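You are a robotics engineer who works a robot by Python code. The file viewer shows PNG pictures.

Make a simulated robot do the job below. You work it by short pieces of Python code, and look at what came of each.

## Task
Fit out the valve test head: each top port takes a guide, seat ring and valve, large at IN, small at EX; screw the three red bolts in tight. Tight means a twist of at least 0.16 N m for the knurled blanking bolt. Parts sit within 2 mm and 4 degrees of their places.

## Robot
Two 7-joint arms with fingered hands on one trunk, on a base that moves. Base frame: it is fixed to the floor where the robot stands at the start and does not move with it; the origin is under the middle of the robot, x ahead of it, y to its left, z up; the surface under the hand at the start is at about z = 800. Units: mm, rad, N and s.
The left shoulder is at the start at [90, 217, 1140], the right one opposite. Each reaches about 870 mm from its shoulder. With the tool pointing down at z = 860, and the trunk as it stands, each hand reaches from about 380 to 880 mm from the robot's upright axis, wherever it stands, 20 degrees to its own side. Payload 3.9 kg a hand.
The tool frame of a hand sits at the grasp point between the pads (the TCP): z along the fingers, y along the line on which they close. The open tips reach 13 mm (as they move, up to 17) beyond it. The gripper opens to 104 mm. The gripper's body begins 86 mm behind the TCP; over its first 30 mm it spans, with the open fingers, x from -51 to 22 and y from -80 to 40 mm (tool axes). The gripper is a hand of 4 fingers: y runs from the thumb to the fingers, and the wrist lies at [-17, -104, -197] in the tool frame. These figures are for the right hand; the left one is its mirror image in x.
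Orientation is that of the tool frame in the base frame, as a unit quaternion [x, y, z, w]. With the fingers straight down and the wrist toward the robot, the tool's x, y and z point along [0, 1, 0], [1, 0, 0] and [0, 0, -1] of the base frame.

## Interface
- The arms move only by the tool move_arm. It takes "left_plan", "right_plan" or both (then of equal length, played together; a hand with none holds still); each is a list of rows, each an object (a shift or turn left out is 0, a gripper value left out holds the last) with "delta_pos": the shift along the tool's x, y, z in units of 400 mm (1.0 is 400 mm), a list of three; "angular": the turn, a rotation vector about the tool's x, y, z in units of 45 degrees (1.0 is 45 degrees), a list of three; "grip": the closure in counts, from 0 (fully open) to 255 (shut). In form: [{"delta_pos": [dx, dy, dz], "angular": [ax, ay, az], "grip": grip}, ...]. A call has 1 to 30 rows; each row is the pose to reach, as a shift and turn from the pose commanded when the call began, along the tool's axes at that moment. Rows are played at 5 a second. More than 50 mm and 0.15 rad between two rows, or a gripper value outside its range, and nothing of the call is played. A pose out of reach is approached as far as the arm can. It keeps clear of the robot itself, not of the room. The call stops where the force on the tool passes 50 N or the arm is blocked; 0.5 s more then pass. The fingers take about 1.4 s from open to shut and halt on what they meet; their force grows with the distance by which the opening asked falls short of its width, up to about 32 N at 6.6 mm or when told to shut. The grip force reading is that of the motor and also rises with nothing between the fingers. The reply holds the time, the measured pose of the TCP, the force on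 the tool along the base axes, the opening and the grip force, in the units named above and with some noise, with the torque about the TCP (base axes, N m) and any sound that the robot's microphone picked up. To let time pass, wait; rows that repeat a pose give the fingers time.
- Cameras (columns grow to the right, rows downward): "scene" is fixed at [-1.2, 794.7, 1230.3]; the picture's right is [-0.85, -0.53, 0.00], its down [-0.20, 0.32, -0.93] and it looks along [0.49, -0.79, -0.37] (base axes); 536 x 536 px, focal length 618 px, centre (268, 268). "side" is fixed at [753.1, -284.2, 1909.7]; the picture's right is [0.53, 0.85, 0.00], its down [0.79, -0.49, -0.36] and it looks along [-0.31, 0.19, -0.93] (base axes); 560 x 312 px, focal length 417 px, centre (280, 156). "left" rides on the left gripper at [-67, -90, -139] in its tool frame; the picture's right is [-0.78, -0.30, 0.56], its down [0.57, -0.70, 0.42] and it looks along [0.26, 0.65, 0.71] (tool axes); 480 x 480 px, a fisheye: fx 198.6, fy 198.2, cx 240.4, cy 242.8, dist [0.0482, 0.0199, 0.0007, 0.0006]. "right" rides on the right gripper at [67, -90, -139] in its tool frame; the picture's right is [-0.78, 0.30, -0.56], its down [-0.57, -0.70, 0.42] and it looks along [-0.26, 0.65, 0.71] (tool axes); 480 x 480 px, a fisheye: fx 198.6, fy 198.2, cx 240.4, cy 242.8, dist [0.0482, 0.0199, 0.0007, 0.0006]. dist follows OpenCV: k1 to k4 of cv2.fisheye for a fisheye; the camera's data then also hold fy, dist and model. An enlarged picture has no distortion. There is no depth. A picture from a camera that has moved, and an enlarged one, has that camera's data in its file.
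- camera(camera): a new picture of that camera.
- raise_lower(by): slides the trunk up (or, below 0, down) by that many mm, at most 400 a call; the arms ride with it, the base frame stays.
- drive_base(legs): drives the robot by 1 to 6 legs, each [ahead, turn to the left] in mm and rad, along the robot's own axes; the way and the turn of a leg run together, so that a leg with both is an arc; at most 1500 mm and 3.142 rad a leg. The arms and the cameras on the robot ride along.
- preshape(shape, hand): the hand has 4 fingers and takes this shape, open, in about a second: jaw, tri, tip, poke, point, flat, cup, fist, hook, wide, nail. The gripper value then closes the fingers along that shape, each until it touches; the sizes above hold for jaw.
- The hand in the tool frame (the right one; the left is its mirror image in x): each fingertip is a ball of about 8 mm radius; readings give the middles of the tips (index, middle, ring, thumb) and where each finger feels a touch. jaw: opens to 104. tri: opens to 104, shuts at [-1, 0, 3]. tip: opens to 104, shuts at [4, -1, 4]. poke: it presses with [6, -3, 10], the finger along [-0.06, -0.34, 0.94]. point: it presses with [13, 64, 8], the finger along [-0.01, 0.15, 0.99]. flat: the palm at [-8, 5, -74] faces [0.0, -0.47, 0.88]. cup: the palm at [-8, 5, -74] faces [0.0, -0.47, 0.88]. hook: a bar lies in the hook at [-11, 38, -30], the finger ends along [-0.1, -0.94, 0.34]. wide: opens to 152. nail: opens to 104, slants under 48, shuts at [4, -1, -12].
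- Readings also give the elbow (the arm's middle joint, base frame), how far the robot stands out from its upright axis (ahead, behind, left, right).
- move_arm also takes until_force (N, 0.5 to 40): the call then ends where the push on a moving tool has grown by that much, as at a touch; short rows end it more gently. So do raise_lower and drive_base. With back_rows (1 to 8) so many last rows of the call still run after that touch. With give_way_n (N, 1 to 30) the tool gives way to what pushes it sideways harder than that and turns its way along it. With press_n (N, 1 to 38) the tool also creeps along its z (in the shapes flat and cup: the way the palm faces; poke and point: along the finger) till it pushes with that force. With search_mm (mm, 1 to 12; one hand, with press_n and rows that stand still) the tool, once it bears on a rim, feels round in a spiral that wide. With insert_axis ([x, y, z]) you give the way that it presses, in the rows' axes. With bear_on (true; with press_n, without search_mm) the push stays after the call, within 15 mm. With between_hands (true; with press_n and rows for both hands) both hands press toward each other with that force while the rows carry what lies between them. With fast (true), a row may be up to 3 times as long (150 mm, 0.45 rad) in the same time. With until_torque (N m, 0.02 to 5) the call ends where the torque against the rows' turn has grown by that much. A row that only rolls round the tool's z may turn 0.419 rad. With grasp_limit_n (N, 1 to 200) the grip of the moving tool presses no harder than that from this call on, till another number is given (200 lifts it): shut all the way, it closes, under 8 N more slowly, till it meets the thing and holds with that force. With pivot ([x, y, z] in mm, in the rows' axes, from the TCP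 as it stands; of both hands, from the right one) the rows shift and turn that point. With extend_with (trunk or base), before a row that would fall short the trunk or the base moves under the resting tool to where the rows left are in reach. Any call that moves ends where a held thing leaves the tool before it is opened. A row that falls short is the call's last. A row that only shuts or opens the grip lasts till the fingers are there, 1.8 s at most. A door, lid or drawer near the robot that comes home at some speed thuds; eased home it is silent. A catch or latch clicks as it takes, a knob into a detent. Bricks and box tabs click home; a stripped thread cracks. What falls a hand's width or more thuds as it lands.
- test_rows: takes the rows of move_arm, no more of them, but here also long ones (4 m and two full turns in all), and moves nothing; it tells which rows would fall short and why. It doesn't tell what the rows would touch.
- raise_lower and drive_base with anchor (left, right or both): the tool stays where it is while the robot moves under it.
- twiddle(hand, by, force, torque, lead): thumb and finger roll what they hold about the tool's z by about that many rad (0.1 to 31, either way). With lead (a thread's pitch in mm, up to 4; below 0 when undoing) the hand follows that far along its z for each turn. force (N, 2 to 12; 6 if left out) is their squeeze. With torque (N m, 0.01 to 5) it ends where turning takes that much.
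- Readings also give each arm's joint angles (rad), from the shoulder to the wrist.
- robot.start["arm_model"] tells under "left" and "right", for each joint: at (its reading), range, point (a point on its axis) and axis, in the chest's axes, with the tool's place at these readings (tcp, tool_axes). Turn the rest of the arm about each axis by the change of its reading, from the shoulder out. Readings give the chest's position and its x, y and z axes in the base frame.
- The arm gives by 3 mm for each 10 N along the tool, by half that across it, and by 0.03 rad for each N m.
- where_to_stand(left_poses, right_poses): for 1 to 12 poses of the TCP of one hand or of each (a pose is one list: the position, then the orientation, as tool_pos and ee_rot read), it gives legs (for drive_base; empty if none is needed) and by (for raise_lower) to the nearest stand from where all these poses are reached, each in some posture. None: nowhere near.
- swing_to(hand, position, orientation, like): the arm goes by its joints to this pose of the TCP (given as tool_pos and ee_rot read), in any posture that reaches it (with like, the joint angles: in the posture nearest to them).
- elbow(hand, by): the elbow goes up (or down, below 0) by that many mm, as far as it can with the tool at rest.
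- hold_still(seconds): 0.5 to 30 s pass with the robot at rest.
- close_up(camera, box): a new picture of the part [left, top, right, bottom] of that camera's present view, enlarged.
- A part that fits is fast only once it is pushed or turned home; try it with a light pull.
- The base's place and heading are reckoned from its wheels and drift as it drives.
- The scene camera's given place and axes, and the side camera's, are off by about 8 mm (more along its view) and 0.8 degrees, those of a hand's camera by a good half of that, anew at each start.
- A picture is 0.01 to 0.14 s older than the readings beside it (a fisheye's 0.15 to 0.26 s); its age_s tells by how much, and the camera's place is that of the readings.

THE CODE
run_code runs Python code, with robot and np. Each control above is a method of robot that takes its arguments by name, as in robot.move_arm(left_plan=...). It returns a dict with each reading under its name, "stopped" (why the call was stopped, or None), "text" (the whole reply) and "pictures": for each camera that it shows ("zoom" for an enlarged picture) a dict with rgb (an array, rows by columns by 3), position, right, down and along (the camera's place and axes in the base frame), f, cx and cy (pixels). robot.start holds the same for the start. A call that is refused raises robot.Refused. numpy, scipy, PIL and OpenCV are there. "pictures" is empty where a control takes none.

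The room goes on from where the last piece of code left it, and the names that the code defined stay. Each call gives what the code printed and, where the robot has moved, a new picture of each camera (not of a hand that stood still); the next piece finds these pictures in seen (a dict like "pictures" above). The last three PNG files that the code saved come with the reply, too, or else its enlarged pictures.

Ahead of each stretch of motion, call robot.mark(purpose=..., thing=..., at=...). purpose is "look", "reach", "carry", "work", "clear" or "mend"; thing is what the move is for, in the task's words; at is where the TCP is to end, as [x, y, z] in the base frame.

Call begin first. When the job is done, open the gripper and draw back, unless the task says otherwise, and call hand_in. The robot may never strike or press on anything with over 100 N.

Request:
begin()

```text
The code runs in /workdir/runs/start0.
clock: 0.0
left_tool_pos: [484.3, 142.9, 1175.1]
left_ee_rot: [0.707, 0.707, 0.0, 0.0]
left_ft_force: [0.0, 0.6, -0.9]
left_wrist_torque: [-0.06, 0.01, -0.03]
left_finger_gap: 104.0
left_finger_force: 0.1
left_shape: jaw
left_fingertips: [[-11.4, 58.7, 2.3], [10.5, 59.8, 4.2], [35.2, 59.8, -0.6], [-0.5, -60.0, 1.6]]
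left_joint angles: [1.45, 1.293, -0.634, 1.89, -1.7, 1.756, -2.258]
left_elbow: [264.8, 442.2, 1207.7]
right_tool_pos: [475.0, -172.2, 1164.1]
right_ee_rot: [0.707, 0.707, -0.001, 0.0]
right_ft_force: [0.6, 0.1, 0.0]
right_wrist_torque: [-0.01, -0.01, 0.0]
right_finger_gap: 103.7
right_finger_force: 0.1
right_shape: jaw
right_fingertips: [[12.7, 59.6, 3.2], [-11.1, 59.8, 4.2], [-35.1, 58.6, -0.2], [0.1, -59.6, 1.6]]
right_joint angles: [1.274, 1.346, -0.466, 1.951, -1.707, 1.766, -2.309]
right_elbow: [245.5, -456.3, 1189.6]
trunk travel left (down, up): [-575.0, 365.0]
robot x, y, heading: [-4.7, 1.8, 0.0]
stands out: [562.0, 235.0, 514.0, 533.0]
chest position: [-0.6, -1.6, 1123.1]
chest axes: [[1.0, 0.0, -0.0002], [0.0, 1.0, 0.0], [0.0002, 0.0, 1.0]]
at 0 s; pictures: scene, right, left, side
```

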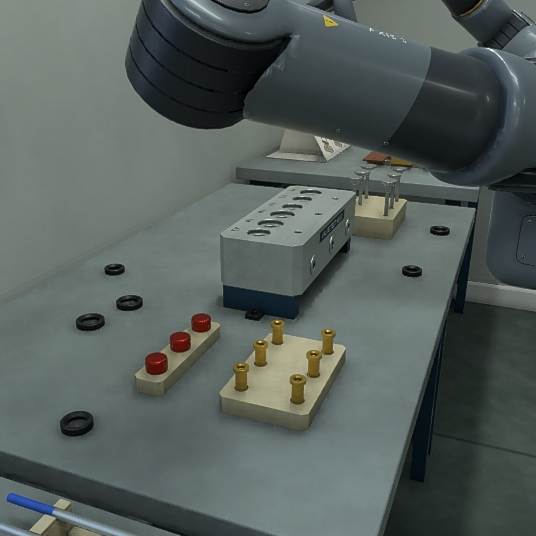

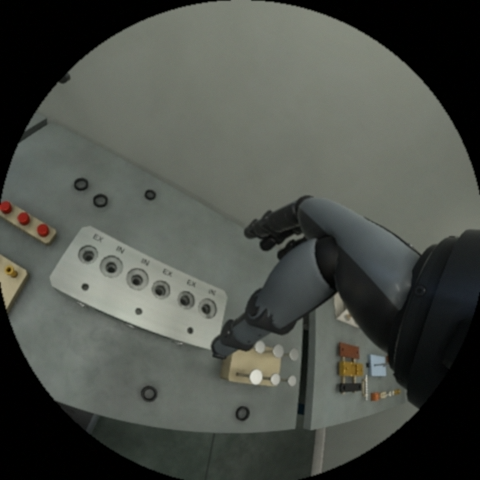

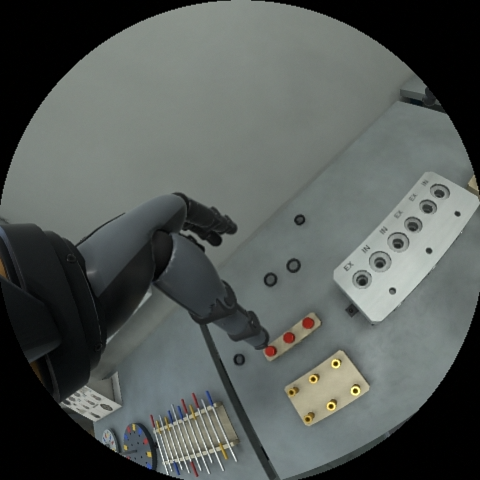

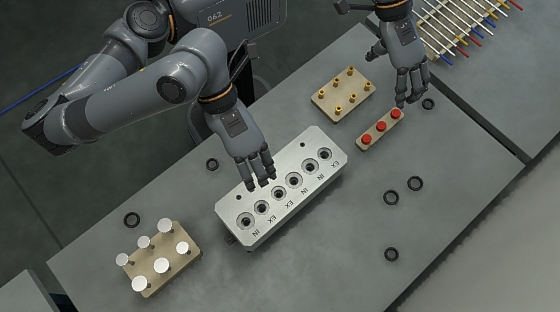

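```python
import os, json
from PIL import Image
print(robot.start.keys())
for k,v in robot.start['pictures'].items():
    print(k, {a:(b if a!='rgb' else b.shape) for a,b in v.items()})
print(robot.start['arm_model'])
print(os.getcwd(), os.listdir('.'))
r=robot.close_up(camera='scene', box=[210,160,420,370])
print({a:(b if a!='rgb' else b.shape) for a,b in r['pictures']['zoom'].items()})
r=robot.close_up(camera='scene', box=[120,280,360,450])
r=robot.close_up(camera='side', box=[200,110,360,270])
print(r['text'])
```

```text
dict_keys(['stopped', 'text', 'clock', 'left_tool_pos', 'left_ee_rot', 'left_ft_force', 'left_wrist_torque', 'left_finger_gap', 'left_finger_force', 'left_shape', 'left_fingertips', 'left_joint angles', 'left_elbow', 'right_tool_pos', 'right_ee_rot', 'right_ft_force', 'right_wrist_torque', 'right_finger_gap', 'right_finger_force', 'right_shape', 'right_fingertips', 'right_joint angles', 'right_elbow', 'trunk travel left (down, up)', 'robot x, y, heading', 'stands out', 'chest position', 'chest axes', 'pictures', 'arm_model'])
scene {'position': array([-1.2000e+00,  7.9470e+02,  1.2303e+03]), 'right': array([-0.851 , -0.5251,  0.    ]), 'down': array([-0.1964,  0.3183, -0.9274]), 'along': array([ 0.487 , -0.7893, -0.374 ]), 'f': 617.7, 'cx': 268.0, 'cy': 268.0, 'age_s': 0.024, 'rgb': (536, 536, 3)}
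right {'position': array([ 386. , -104.7, 1304.1]), 'right': array([ 0.2967, -0.7759,  0.5567]), 'down': array([-0.7012, -0.5727, -0.4244]), 'along': array([ 0.6482, -0.2645, -0.7141]), 'f': 198.6, 'cx': 240.4, 'cy': 242.8, 'fy': 198.2, 'dist': array([0.0482, 0.0199, 0.0007, 0.0006]), 'model': 'fisheye', 'age_s': 0.222, 'rgb': (480, 480, 3)}
left {'position': array([ 395.3,   75.5, 1314.9]), 'right': array([-0.296 , -0.7767, -0.556 ]), 'down': array([-0.7006,  0.5722, -0.4264]), 'along': array([ 0.6493,  0.2633, -0.7135]), 'f': 198.6, 'cx': 240.4, 'cy': 242.8, 'fy': 198.2, 'dist': array([0.0482, 0.0199, 0.0007, 0.0006]), 'model': 'fisheye', 'age_s': 0.159, 'rgb': (480, 480, 3)}
side {'position': array([ 753.1, -284.2, 1909.7]), 'right': array([0.5265, 0.8502, 0.    ]), 'down': array([ 0.7933, -0.4913, -0.3596]), 'along': array([-0.3057,  0.1893, -0.9331]), 'f': 416.6, 'cx': 280.0, 'cy': 156.0, 'age_s': 0.046, 'rgb': (312, 560, 3)}
{'left': {'at': [1.45107, 1.29277, -0.63443, 1.89054, -1.70082, 1.75493, -2.25933], 'range': [[-1.15192, 2.96706], [-0.40143, 2.56563], [-2.56563, 2.56563], [0.03491, 2.51327], [-2.86234, 2.86234], [-2.00713, 2.00713], [-3.00197, 3.00197]], 'point': [[69.8, 153.5, 0.1], [90.2, 217.7, 17.4], [137.2, 288.8, 33.4], [264.6, 438.9, 89.2], [327.8, 374.4, 157.1], [379.9, 159.4, 249.6], [413.1, 159.4, 205.7]], 'axis': [[0.0001, -0.9553, -0.2955], [0.1193, -0.2934, 0.9485], [-0.5424, -0.8195, -0.1853], [0.5992, -0.2227, -0.769], [-0.3887, 0.7589, -0.5225], [0.6164, 0.6357, 0.4647], [-0.6021, 0.0001, 0.7984]], 'slides': [False, False, False, False, False, False, False], 'tcp': [484.5, 142.6, 53.1], 'tool_axes': [[-0.0003, 1.0, -0.0003], [1.0, 0.0003, 0.0003], [0.0003, -0.0003, -1.0]]}, 'right': {'at': [1.27496, 1.34547, -0.46653, 1.95058, -1.70676, 1.76645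, -2.30855], 'range': [[-1.15192, 2.96706], [-0.40143, 2.56563], [-2.56563, 2.56563], [0.03491, 2.51327], [-2.86234, 2.86234], [-2.00713, 2.00713], [-3.00197, 3.00197]], 'point': [[69.8, -153.5, 0.1], [89.5, -218.7, 14.0], [131.1, -294.2, 24.1], [247.0, -457.3, 66.7], [311.9, -397.4, 137.2], [370.5, -187.8, 237.9], [403.6, -187.7, 193.9]], 'axis': [[-0.0001, -0.9553, 0.2955], [-0.2914, -0.2827, -0.9139], [0.4797, -0.8697, 0.1161], [-0.6081, -0.2342, 0.7585], [0.4097, 0.7259, 0.5525], [-0.5912, 0.6725, -0.4452], [0.6018, 0.0004, -0.7987]], 'slides': [False, False, False, False, False, False, False], 'tcp': [474.9, -170.9, 41.3], 'tool_axes': [[-0.0004, 1.0, 0.0002], [1.0, 0.0004, 0.0], [0.0, 0.0002, -1.0]]}}
/workdir/runs/start0 ['now.json', '.link', '.new', '.mark', '.shown', 'printed.txt', 'pics']
{'position': array([-1.2000e+00,  7.9470e+02,  1.2303e+03]), 'right': array([-0.851 , -0.5251,  0.    ]), 'down': array([-0.1964,  0.3183, -0.9274]), 'along': array([ 0.487 , -0.7893, -0.374 ]), 'f': 1576.5, 'cx': 148.0, 'cy': 275.7, 'age_s': 0.024, 'rgb': (536, 536, 3)}
1.95 times; it has an f, cx and cy of its own
at 0 s; pictures: 002_zoom.png, 003_zoom.png, 004_zoom.png
```

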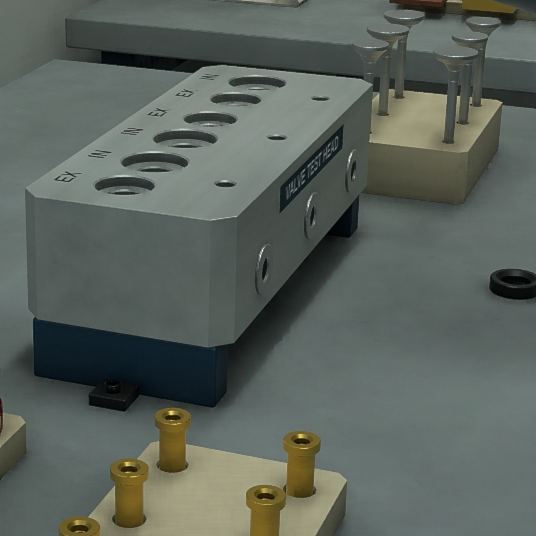

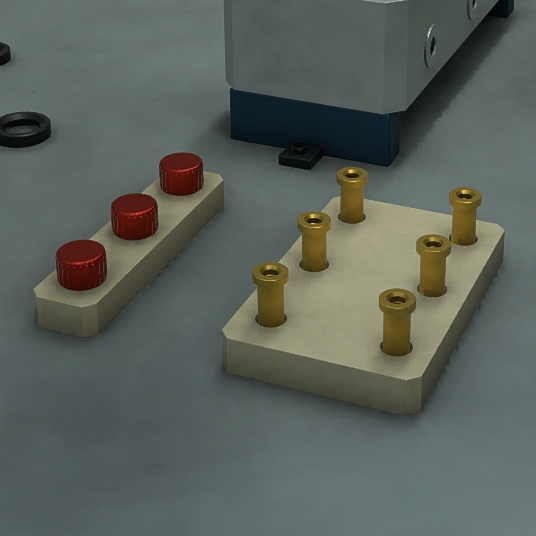

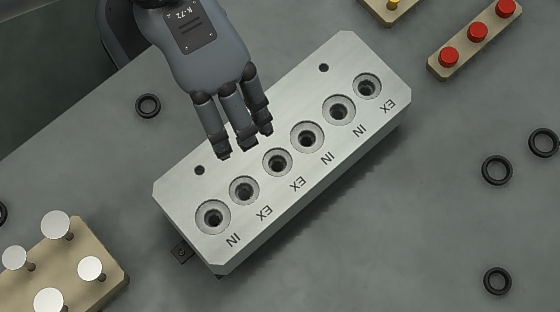

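```python
import cv2, pickle
from scipy.spatial.transform import Rotation as Rot
np.set_printoptions(suppress=True, precision=2, linewidth=160)
PICS={}
def zoom(cam, box, name=None):
    r=robot.close_up(camera=cam, box=[int(b) for b in box])
    p=r['pictures']['zoom']; p['cam']=cam
    if name: PICS[name]=p
    return p
def save(p,name,scale=1):
    im=p['rgb'] if isinstance(p,dict) else p
    im=Image.fromarray(np.ascontiguousarray(im).astype(np.uint8))
    if scale!=1: im=im.resize((int(im.width*scale),int(im.height*scale)),Image.BICUBIC)
    im.save(name+'.png')
def ray(p,u,v):
    if p.get('model')=='fisheye':
        K=np.array([[p['f'],0,p['cx']],[0,p['fy'],p['cy']],[0,0,1]])
        xd=(u-p['cx'])/p['f']; yd=(v-p['cy'])/p['fy']
        td=np.hypot(xd,yd); t=td; k=p['dist']
        for _ in range(20):
            t=t-(t*(1+k[0]*t**2+k[1]*t**4+k[2]*t**6+k[3]*t**8)-td)/(1+3*k[0]*t**2+5*k[1]*t**4+7*k[2]*t**6+9*k[3]*t**8)
        d=np.array([np.sin(t)*xd/td,np.sin(t)*yd/td,np.cos(t)])
    else:
        d=np.array([(u-p['cx'])/p['f'],(v-p['cy'])/p.get('fy',p['f']),1.0])
    D=d[0]*np.array(p['right'])+d[1]*np.array(p['down'])+d[2]*np.array(p['along'])
    return np.array(p['position'],float), D/np.linalg.norm(D)
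def onz(p,u,v,z):
    o,d=ray(p,u,v); return o+d*(z-o[2])/d[2]
def proj(p,P):
    P=np.atleast_2d(np.array(P,float))-np.array(p['position'])
    c=np.stack([P@np.array(p['right']),P@np.array(p['down']),P@np.array(p['along'])],1)
    if p.get('model')=='fisheye':
        r=np.hypot(c[:,0],c[:,1]); t=np.arctan2(r,c[:,2]); k=p['dist']
        td=t*(1+k[0]*t**2+k[1]*t**4+k[2]*t**6+k[3]*t**8)
        return np.stack([p['cx']+p['f']*td*c[:,0]/r,p['cy']+p['fy']*td*c[:,1]/r],1)
    return np.stack([p['cx']+p['f']*c[:,0]/c[:,2],p['cy']+p.get('fy',p['f'])*c[:,1]/c[:,2]],1)
def tri(rays):
    A=np.zeros((3,3));b=np.zeros(3)
    for o,d in rays:
        M=np.eye(3)-np.outer(d,d);A+=M;b+=M@o
    P=np.linalg.solve(A,b)
    return P,[np.linalg.norm(np.cross(P-o,d)) for o,d in rays]
S0=robot.start['pictures']
p=zoom('side',[225,175,318,227],'side_h1'); save(p,'a',2)
p=zoom('side',[270,135,363,187],'side_h2'); save(p,'b',2)
p=zoom('side',[90,210,230,300],'side_v'); save(p,'c',2)
print(p['rgb'].shape,p['f'])
```

```text
(312, 560, 3) 1444.2
at 0 s; pictures: a.png, b.png, c.png
```

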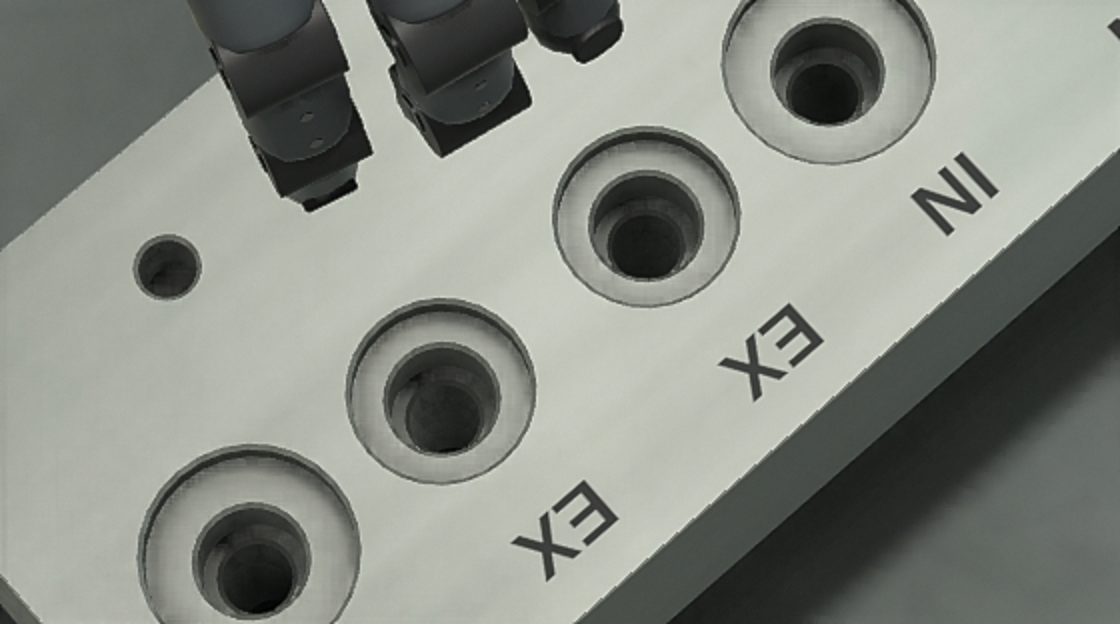

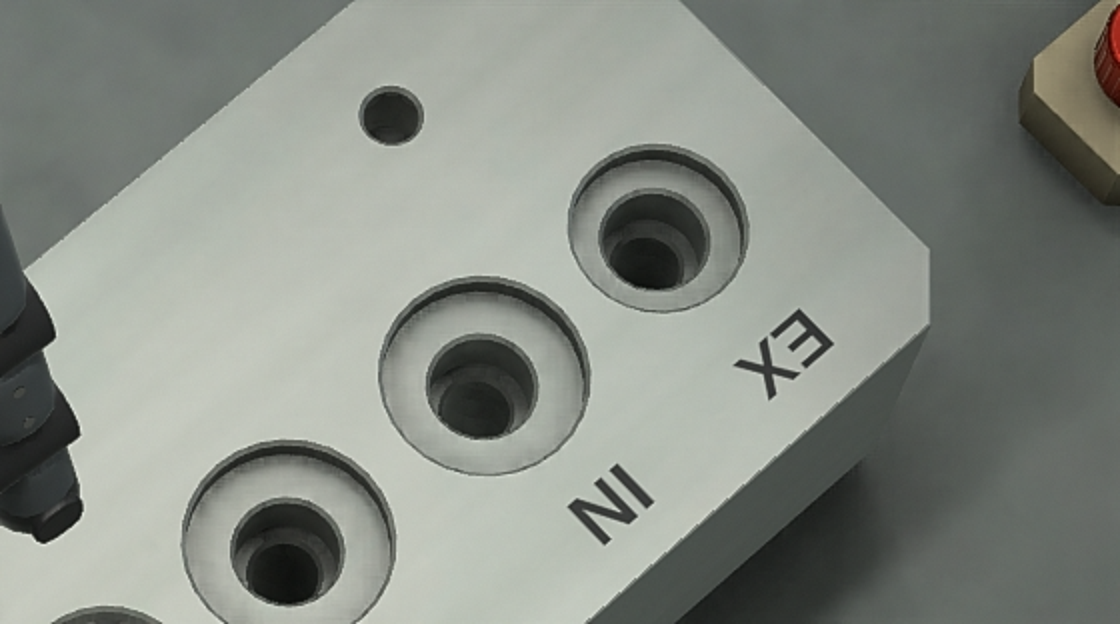

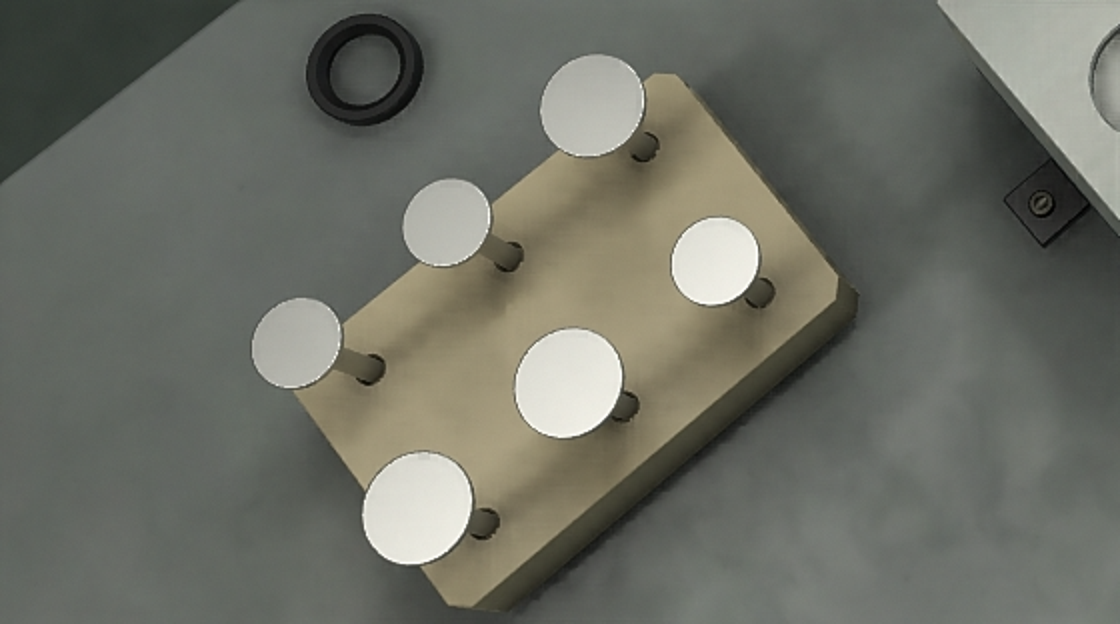

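```python
p=zoom('side',[300,60,420,160],'side_g'); save(p,'a',2)
p=zoom('side',[340,165,480,265],'side_r'); save(p,'b',2)
p=zoom('scene',[220,305,350,435],'scene_g'); save(p,'c',2)
```

```text
at 0 s; pictures: a.png, b.png, c.png
```

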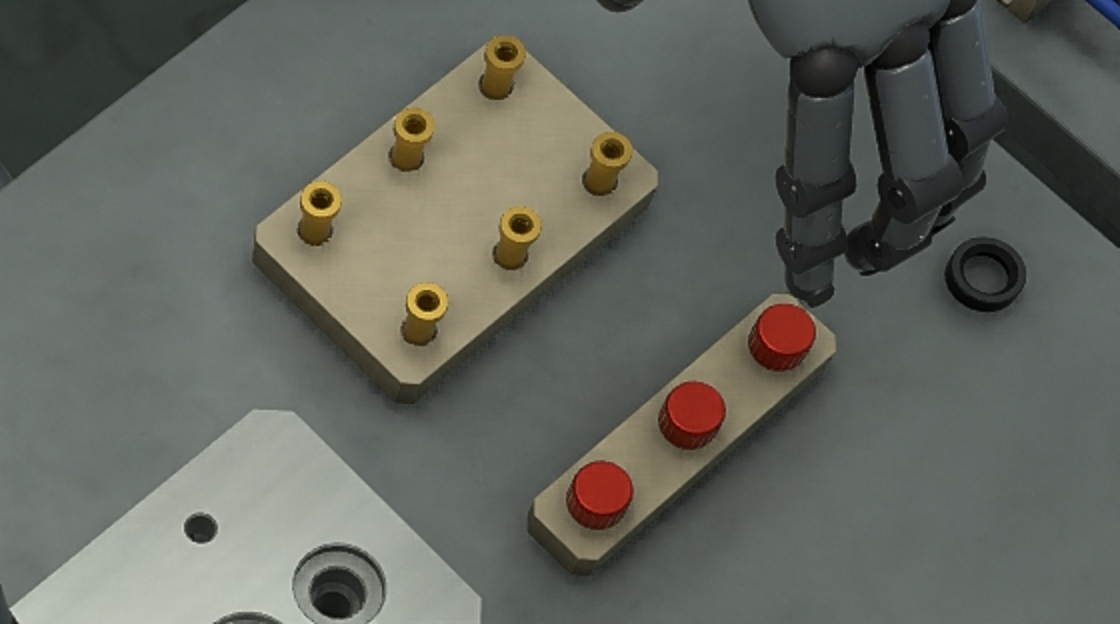

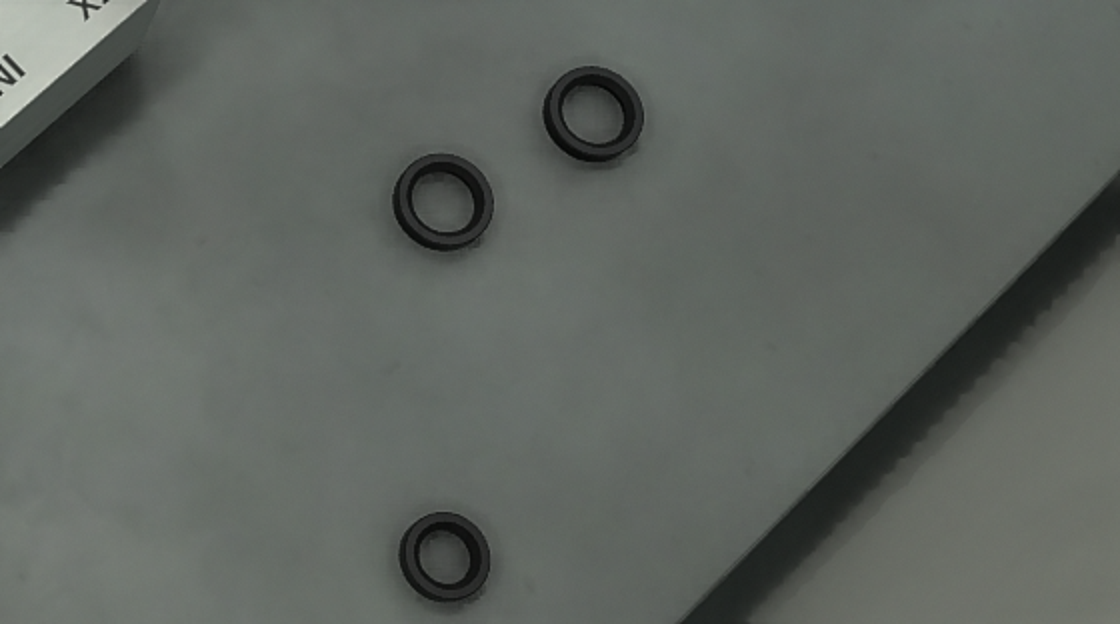

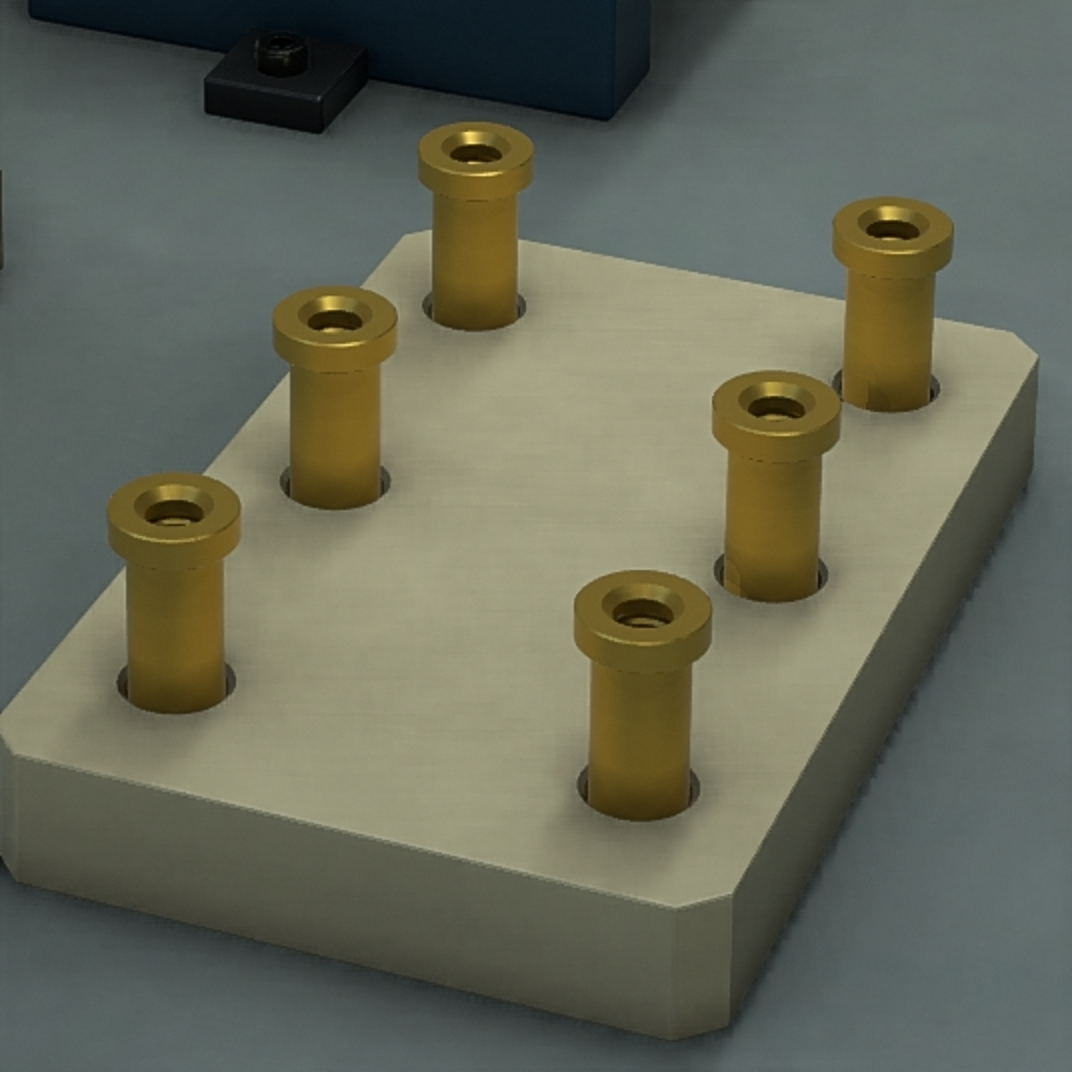

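```python
p=zoom('scene',[330,155,420,245],'scene_v'); save(p,'a',2)
p=zoom('scene',[130,305,225,400],'scene_b'); save(p,'b',2)
p=zoom('scene',[215,170,355,310],'scene_h'); save(p,'c',2)
```

```text
at 0 s; pictures: a.png, b.png, c.png
```

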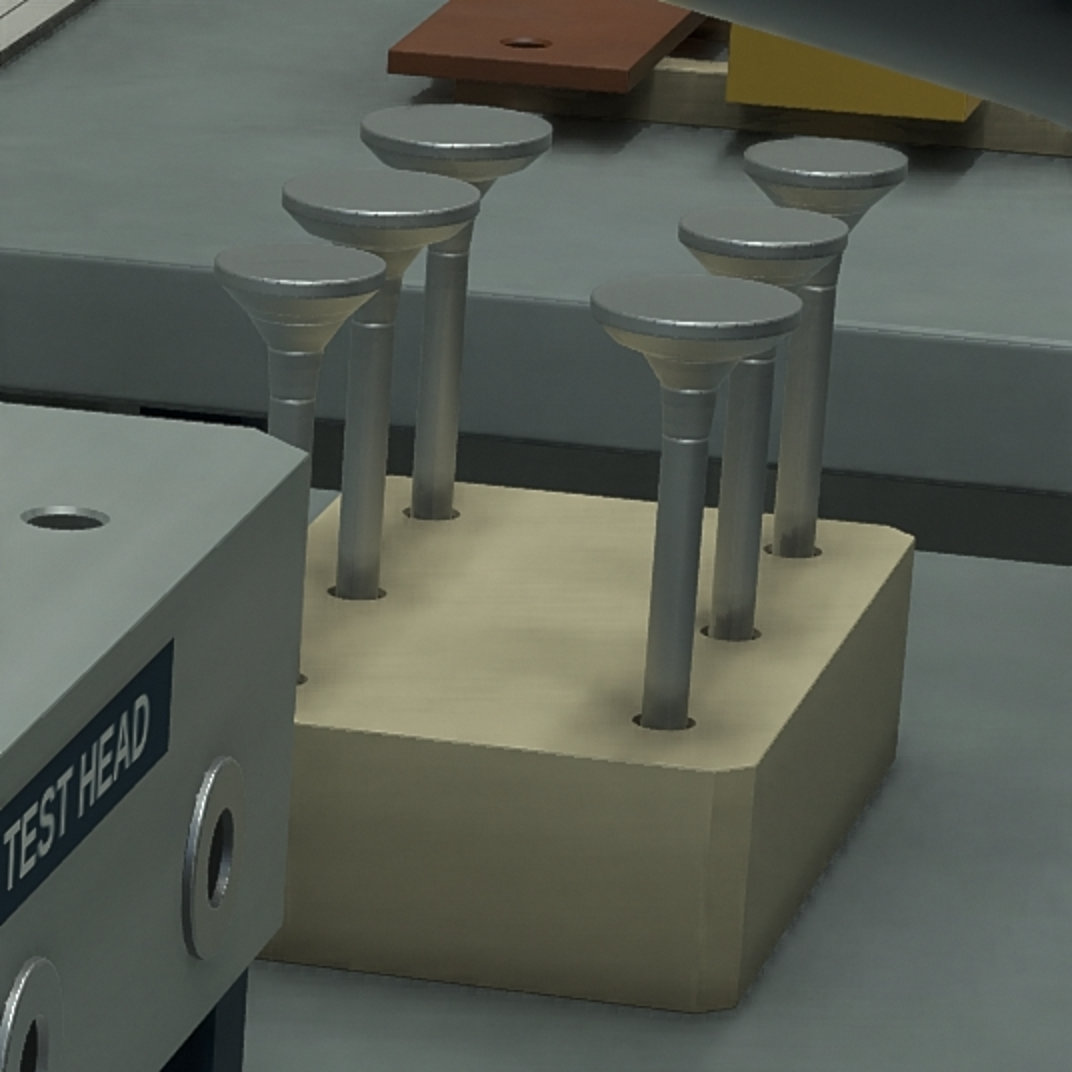

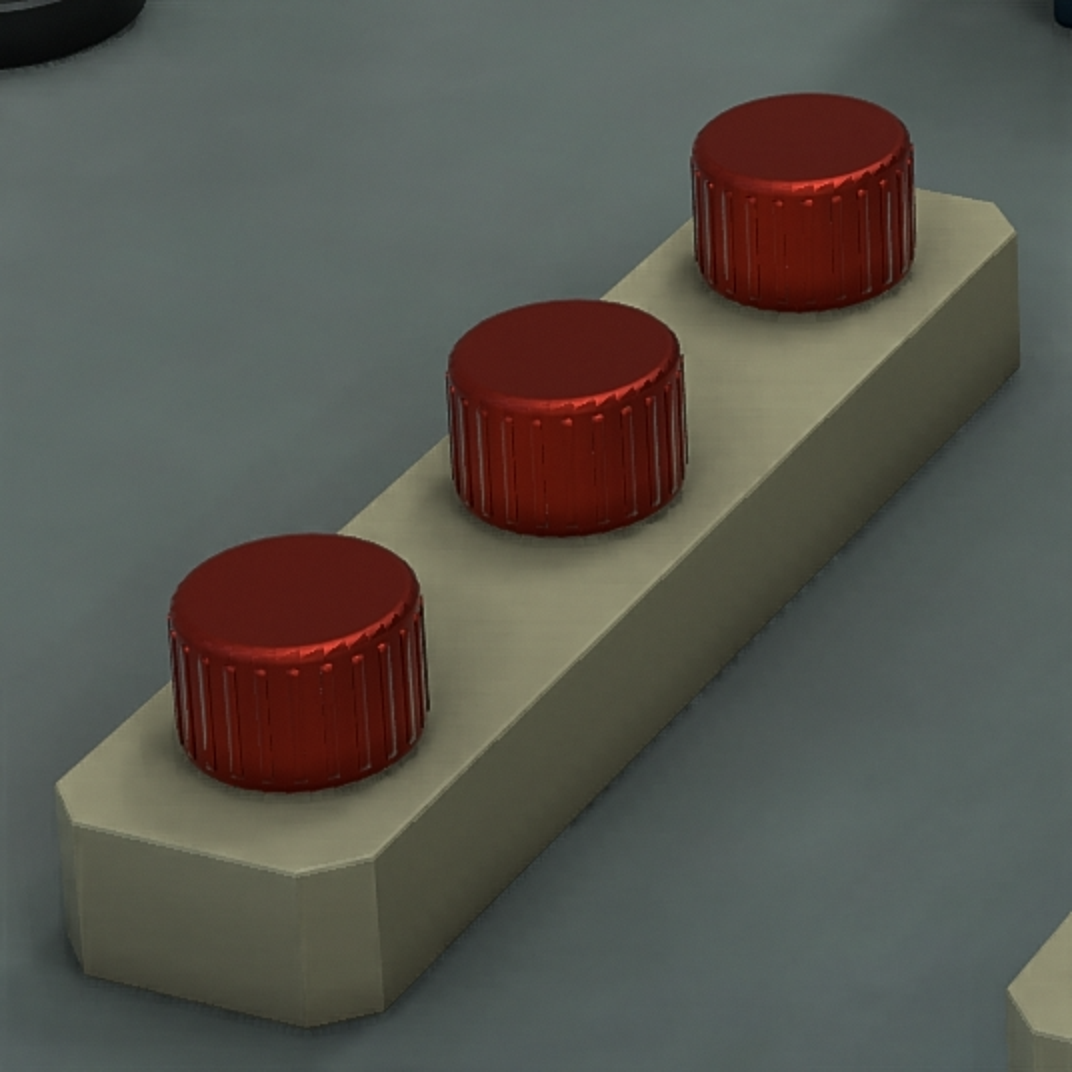

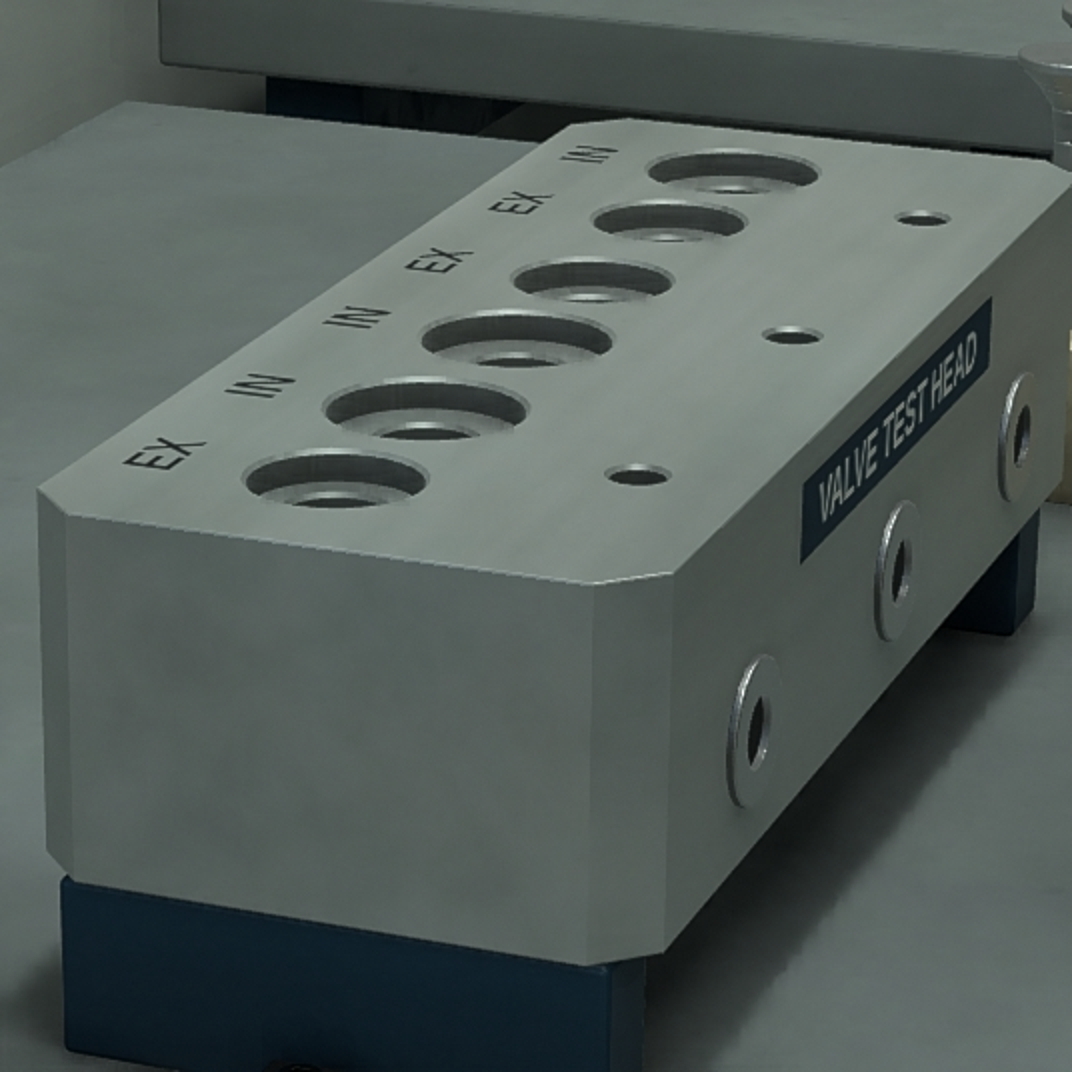

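```python
p=zoom('scene',[280,205,360,285],'scene_s'); save(p,'a',2)
p=zoom('right',[40,215,140,315],'r_h1'); save(p,'b',2)
p=zoom('right',[130,260,230,360],'r_h2'); save(p,'c',2)
print({a:(b if a!='rgb' else b.shape) for a,b in p.items()})
```

```text
{'position': array([ 386. , -104.7, 1304.1]), 'right': array([ 0.3 , -0.78,  0.56]), 'down': array([-0.7 , -0.57, -0.42]), 'along': array([ 0.65, -0.26, -0.71]), 'f': 753.2, 'cx': 515.9, 'cy': -65.5, 'age_s': 0.222, 'rgb': (480, 480, 3), 'cam': 'right'}
at 0 s; pictures: a.png, b.png, c.png
```

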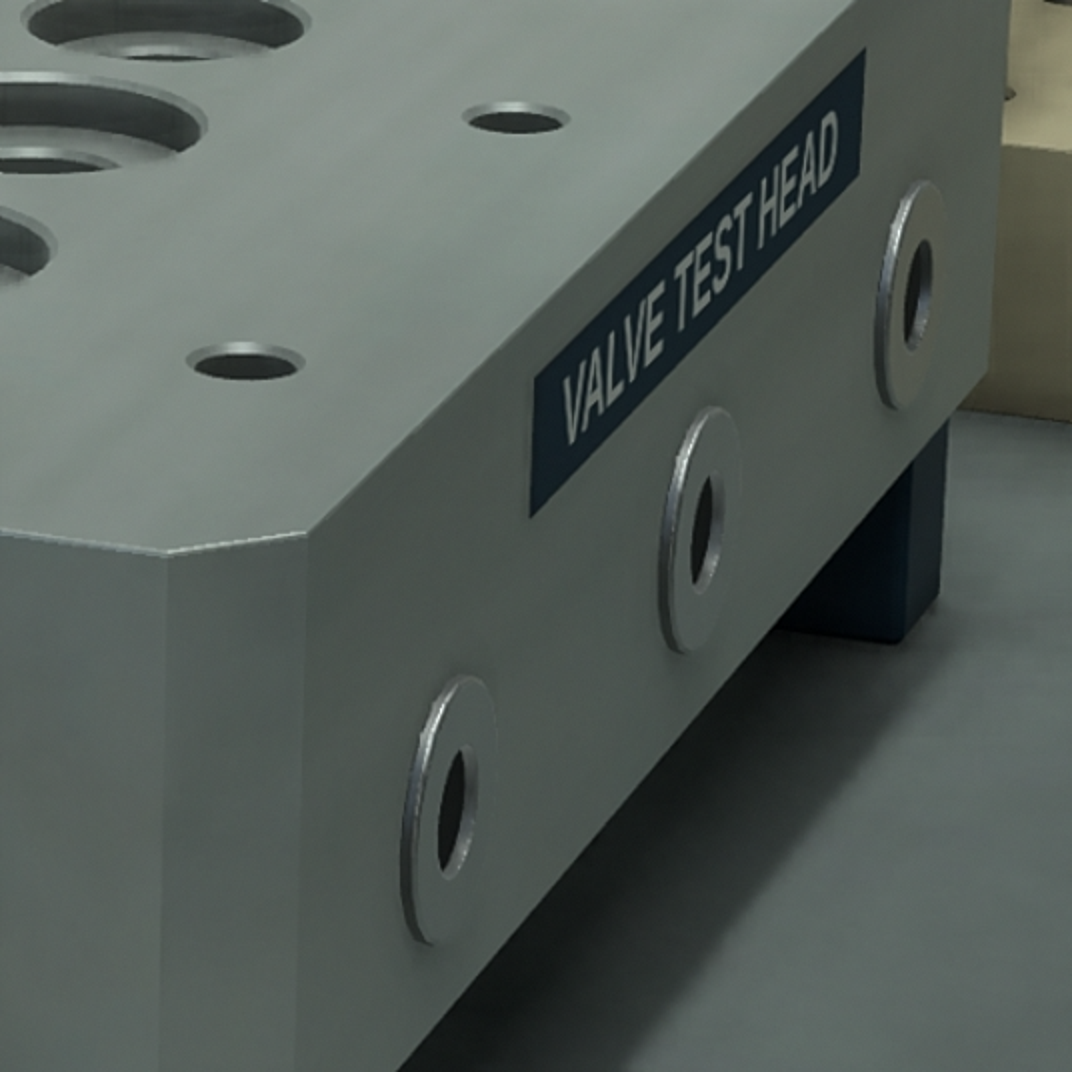

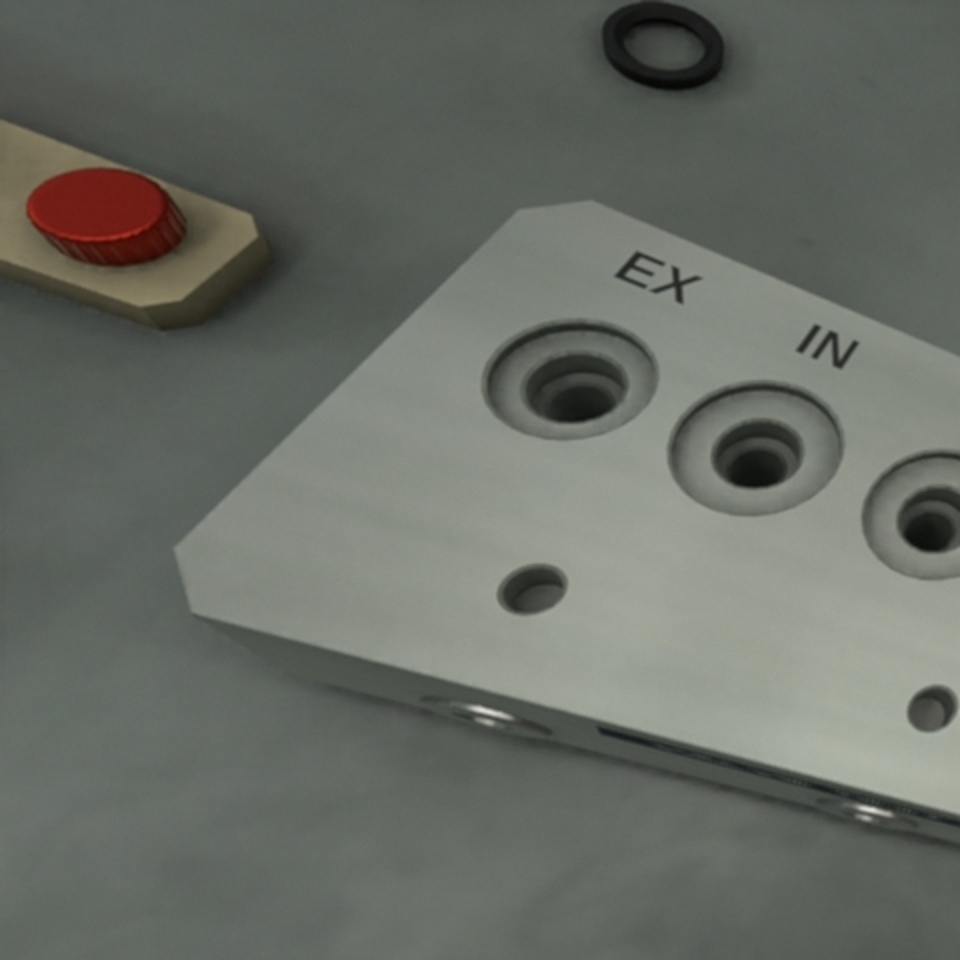

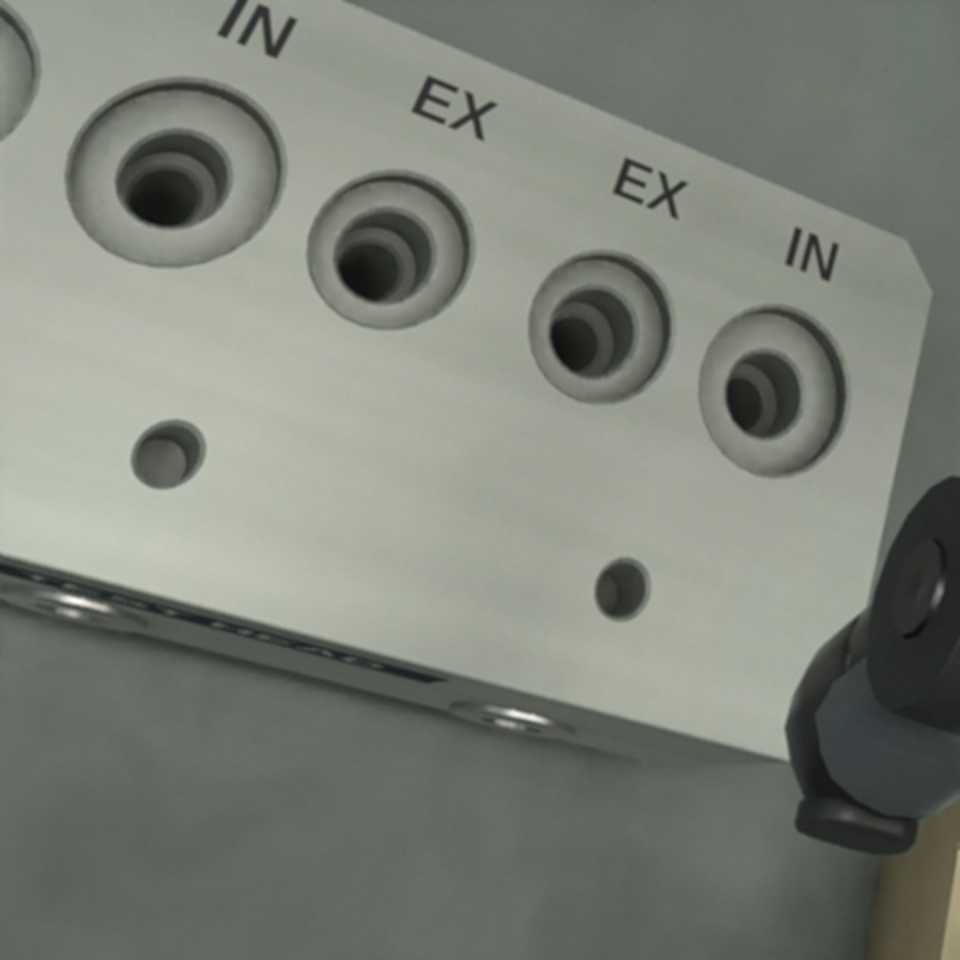

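```python
p=zoom('left',[330,170,470,310],'l_h'); save(p,'a',2)
p=zoom('left',[255,305,375,425],'l_g'); save(p,'b',2)
p=zoom('right',[205,315,315,425],'r_v'); save(p,'c',2)
```

```text
at 0 s; pictures: a.png, b.png, c.png
```

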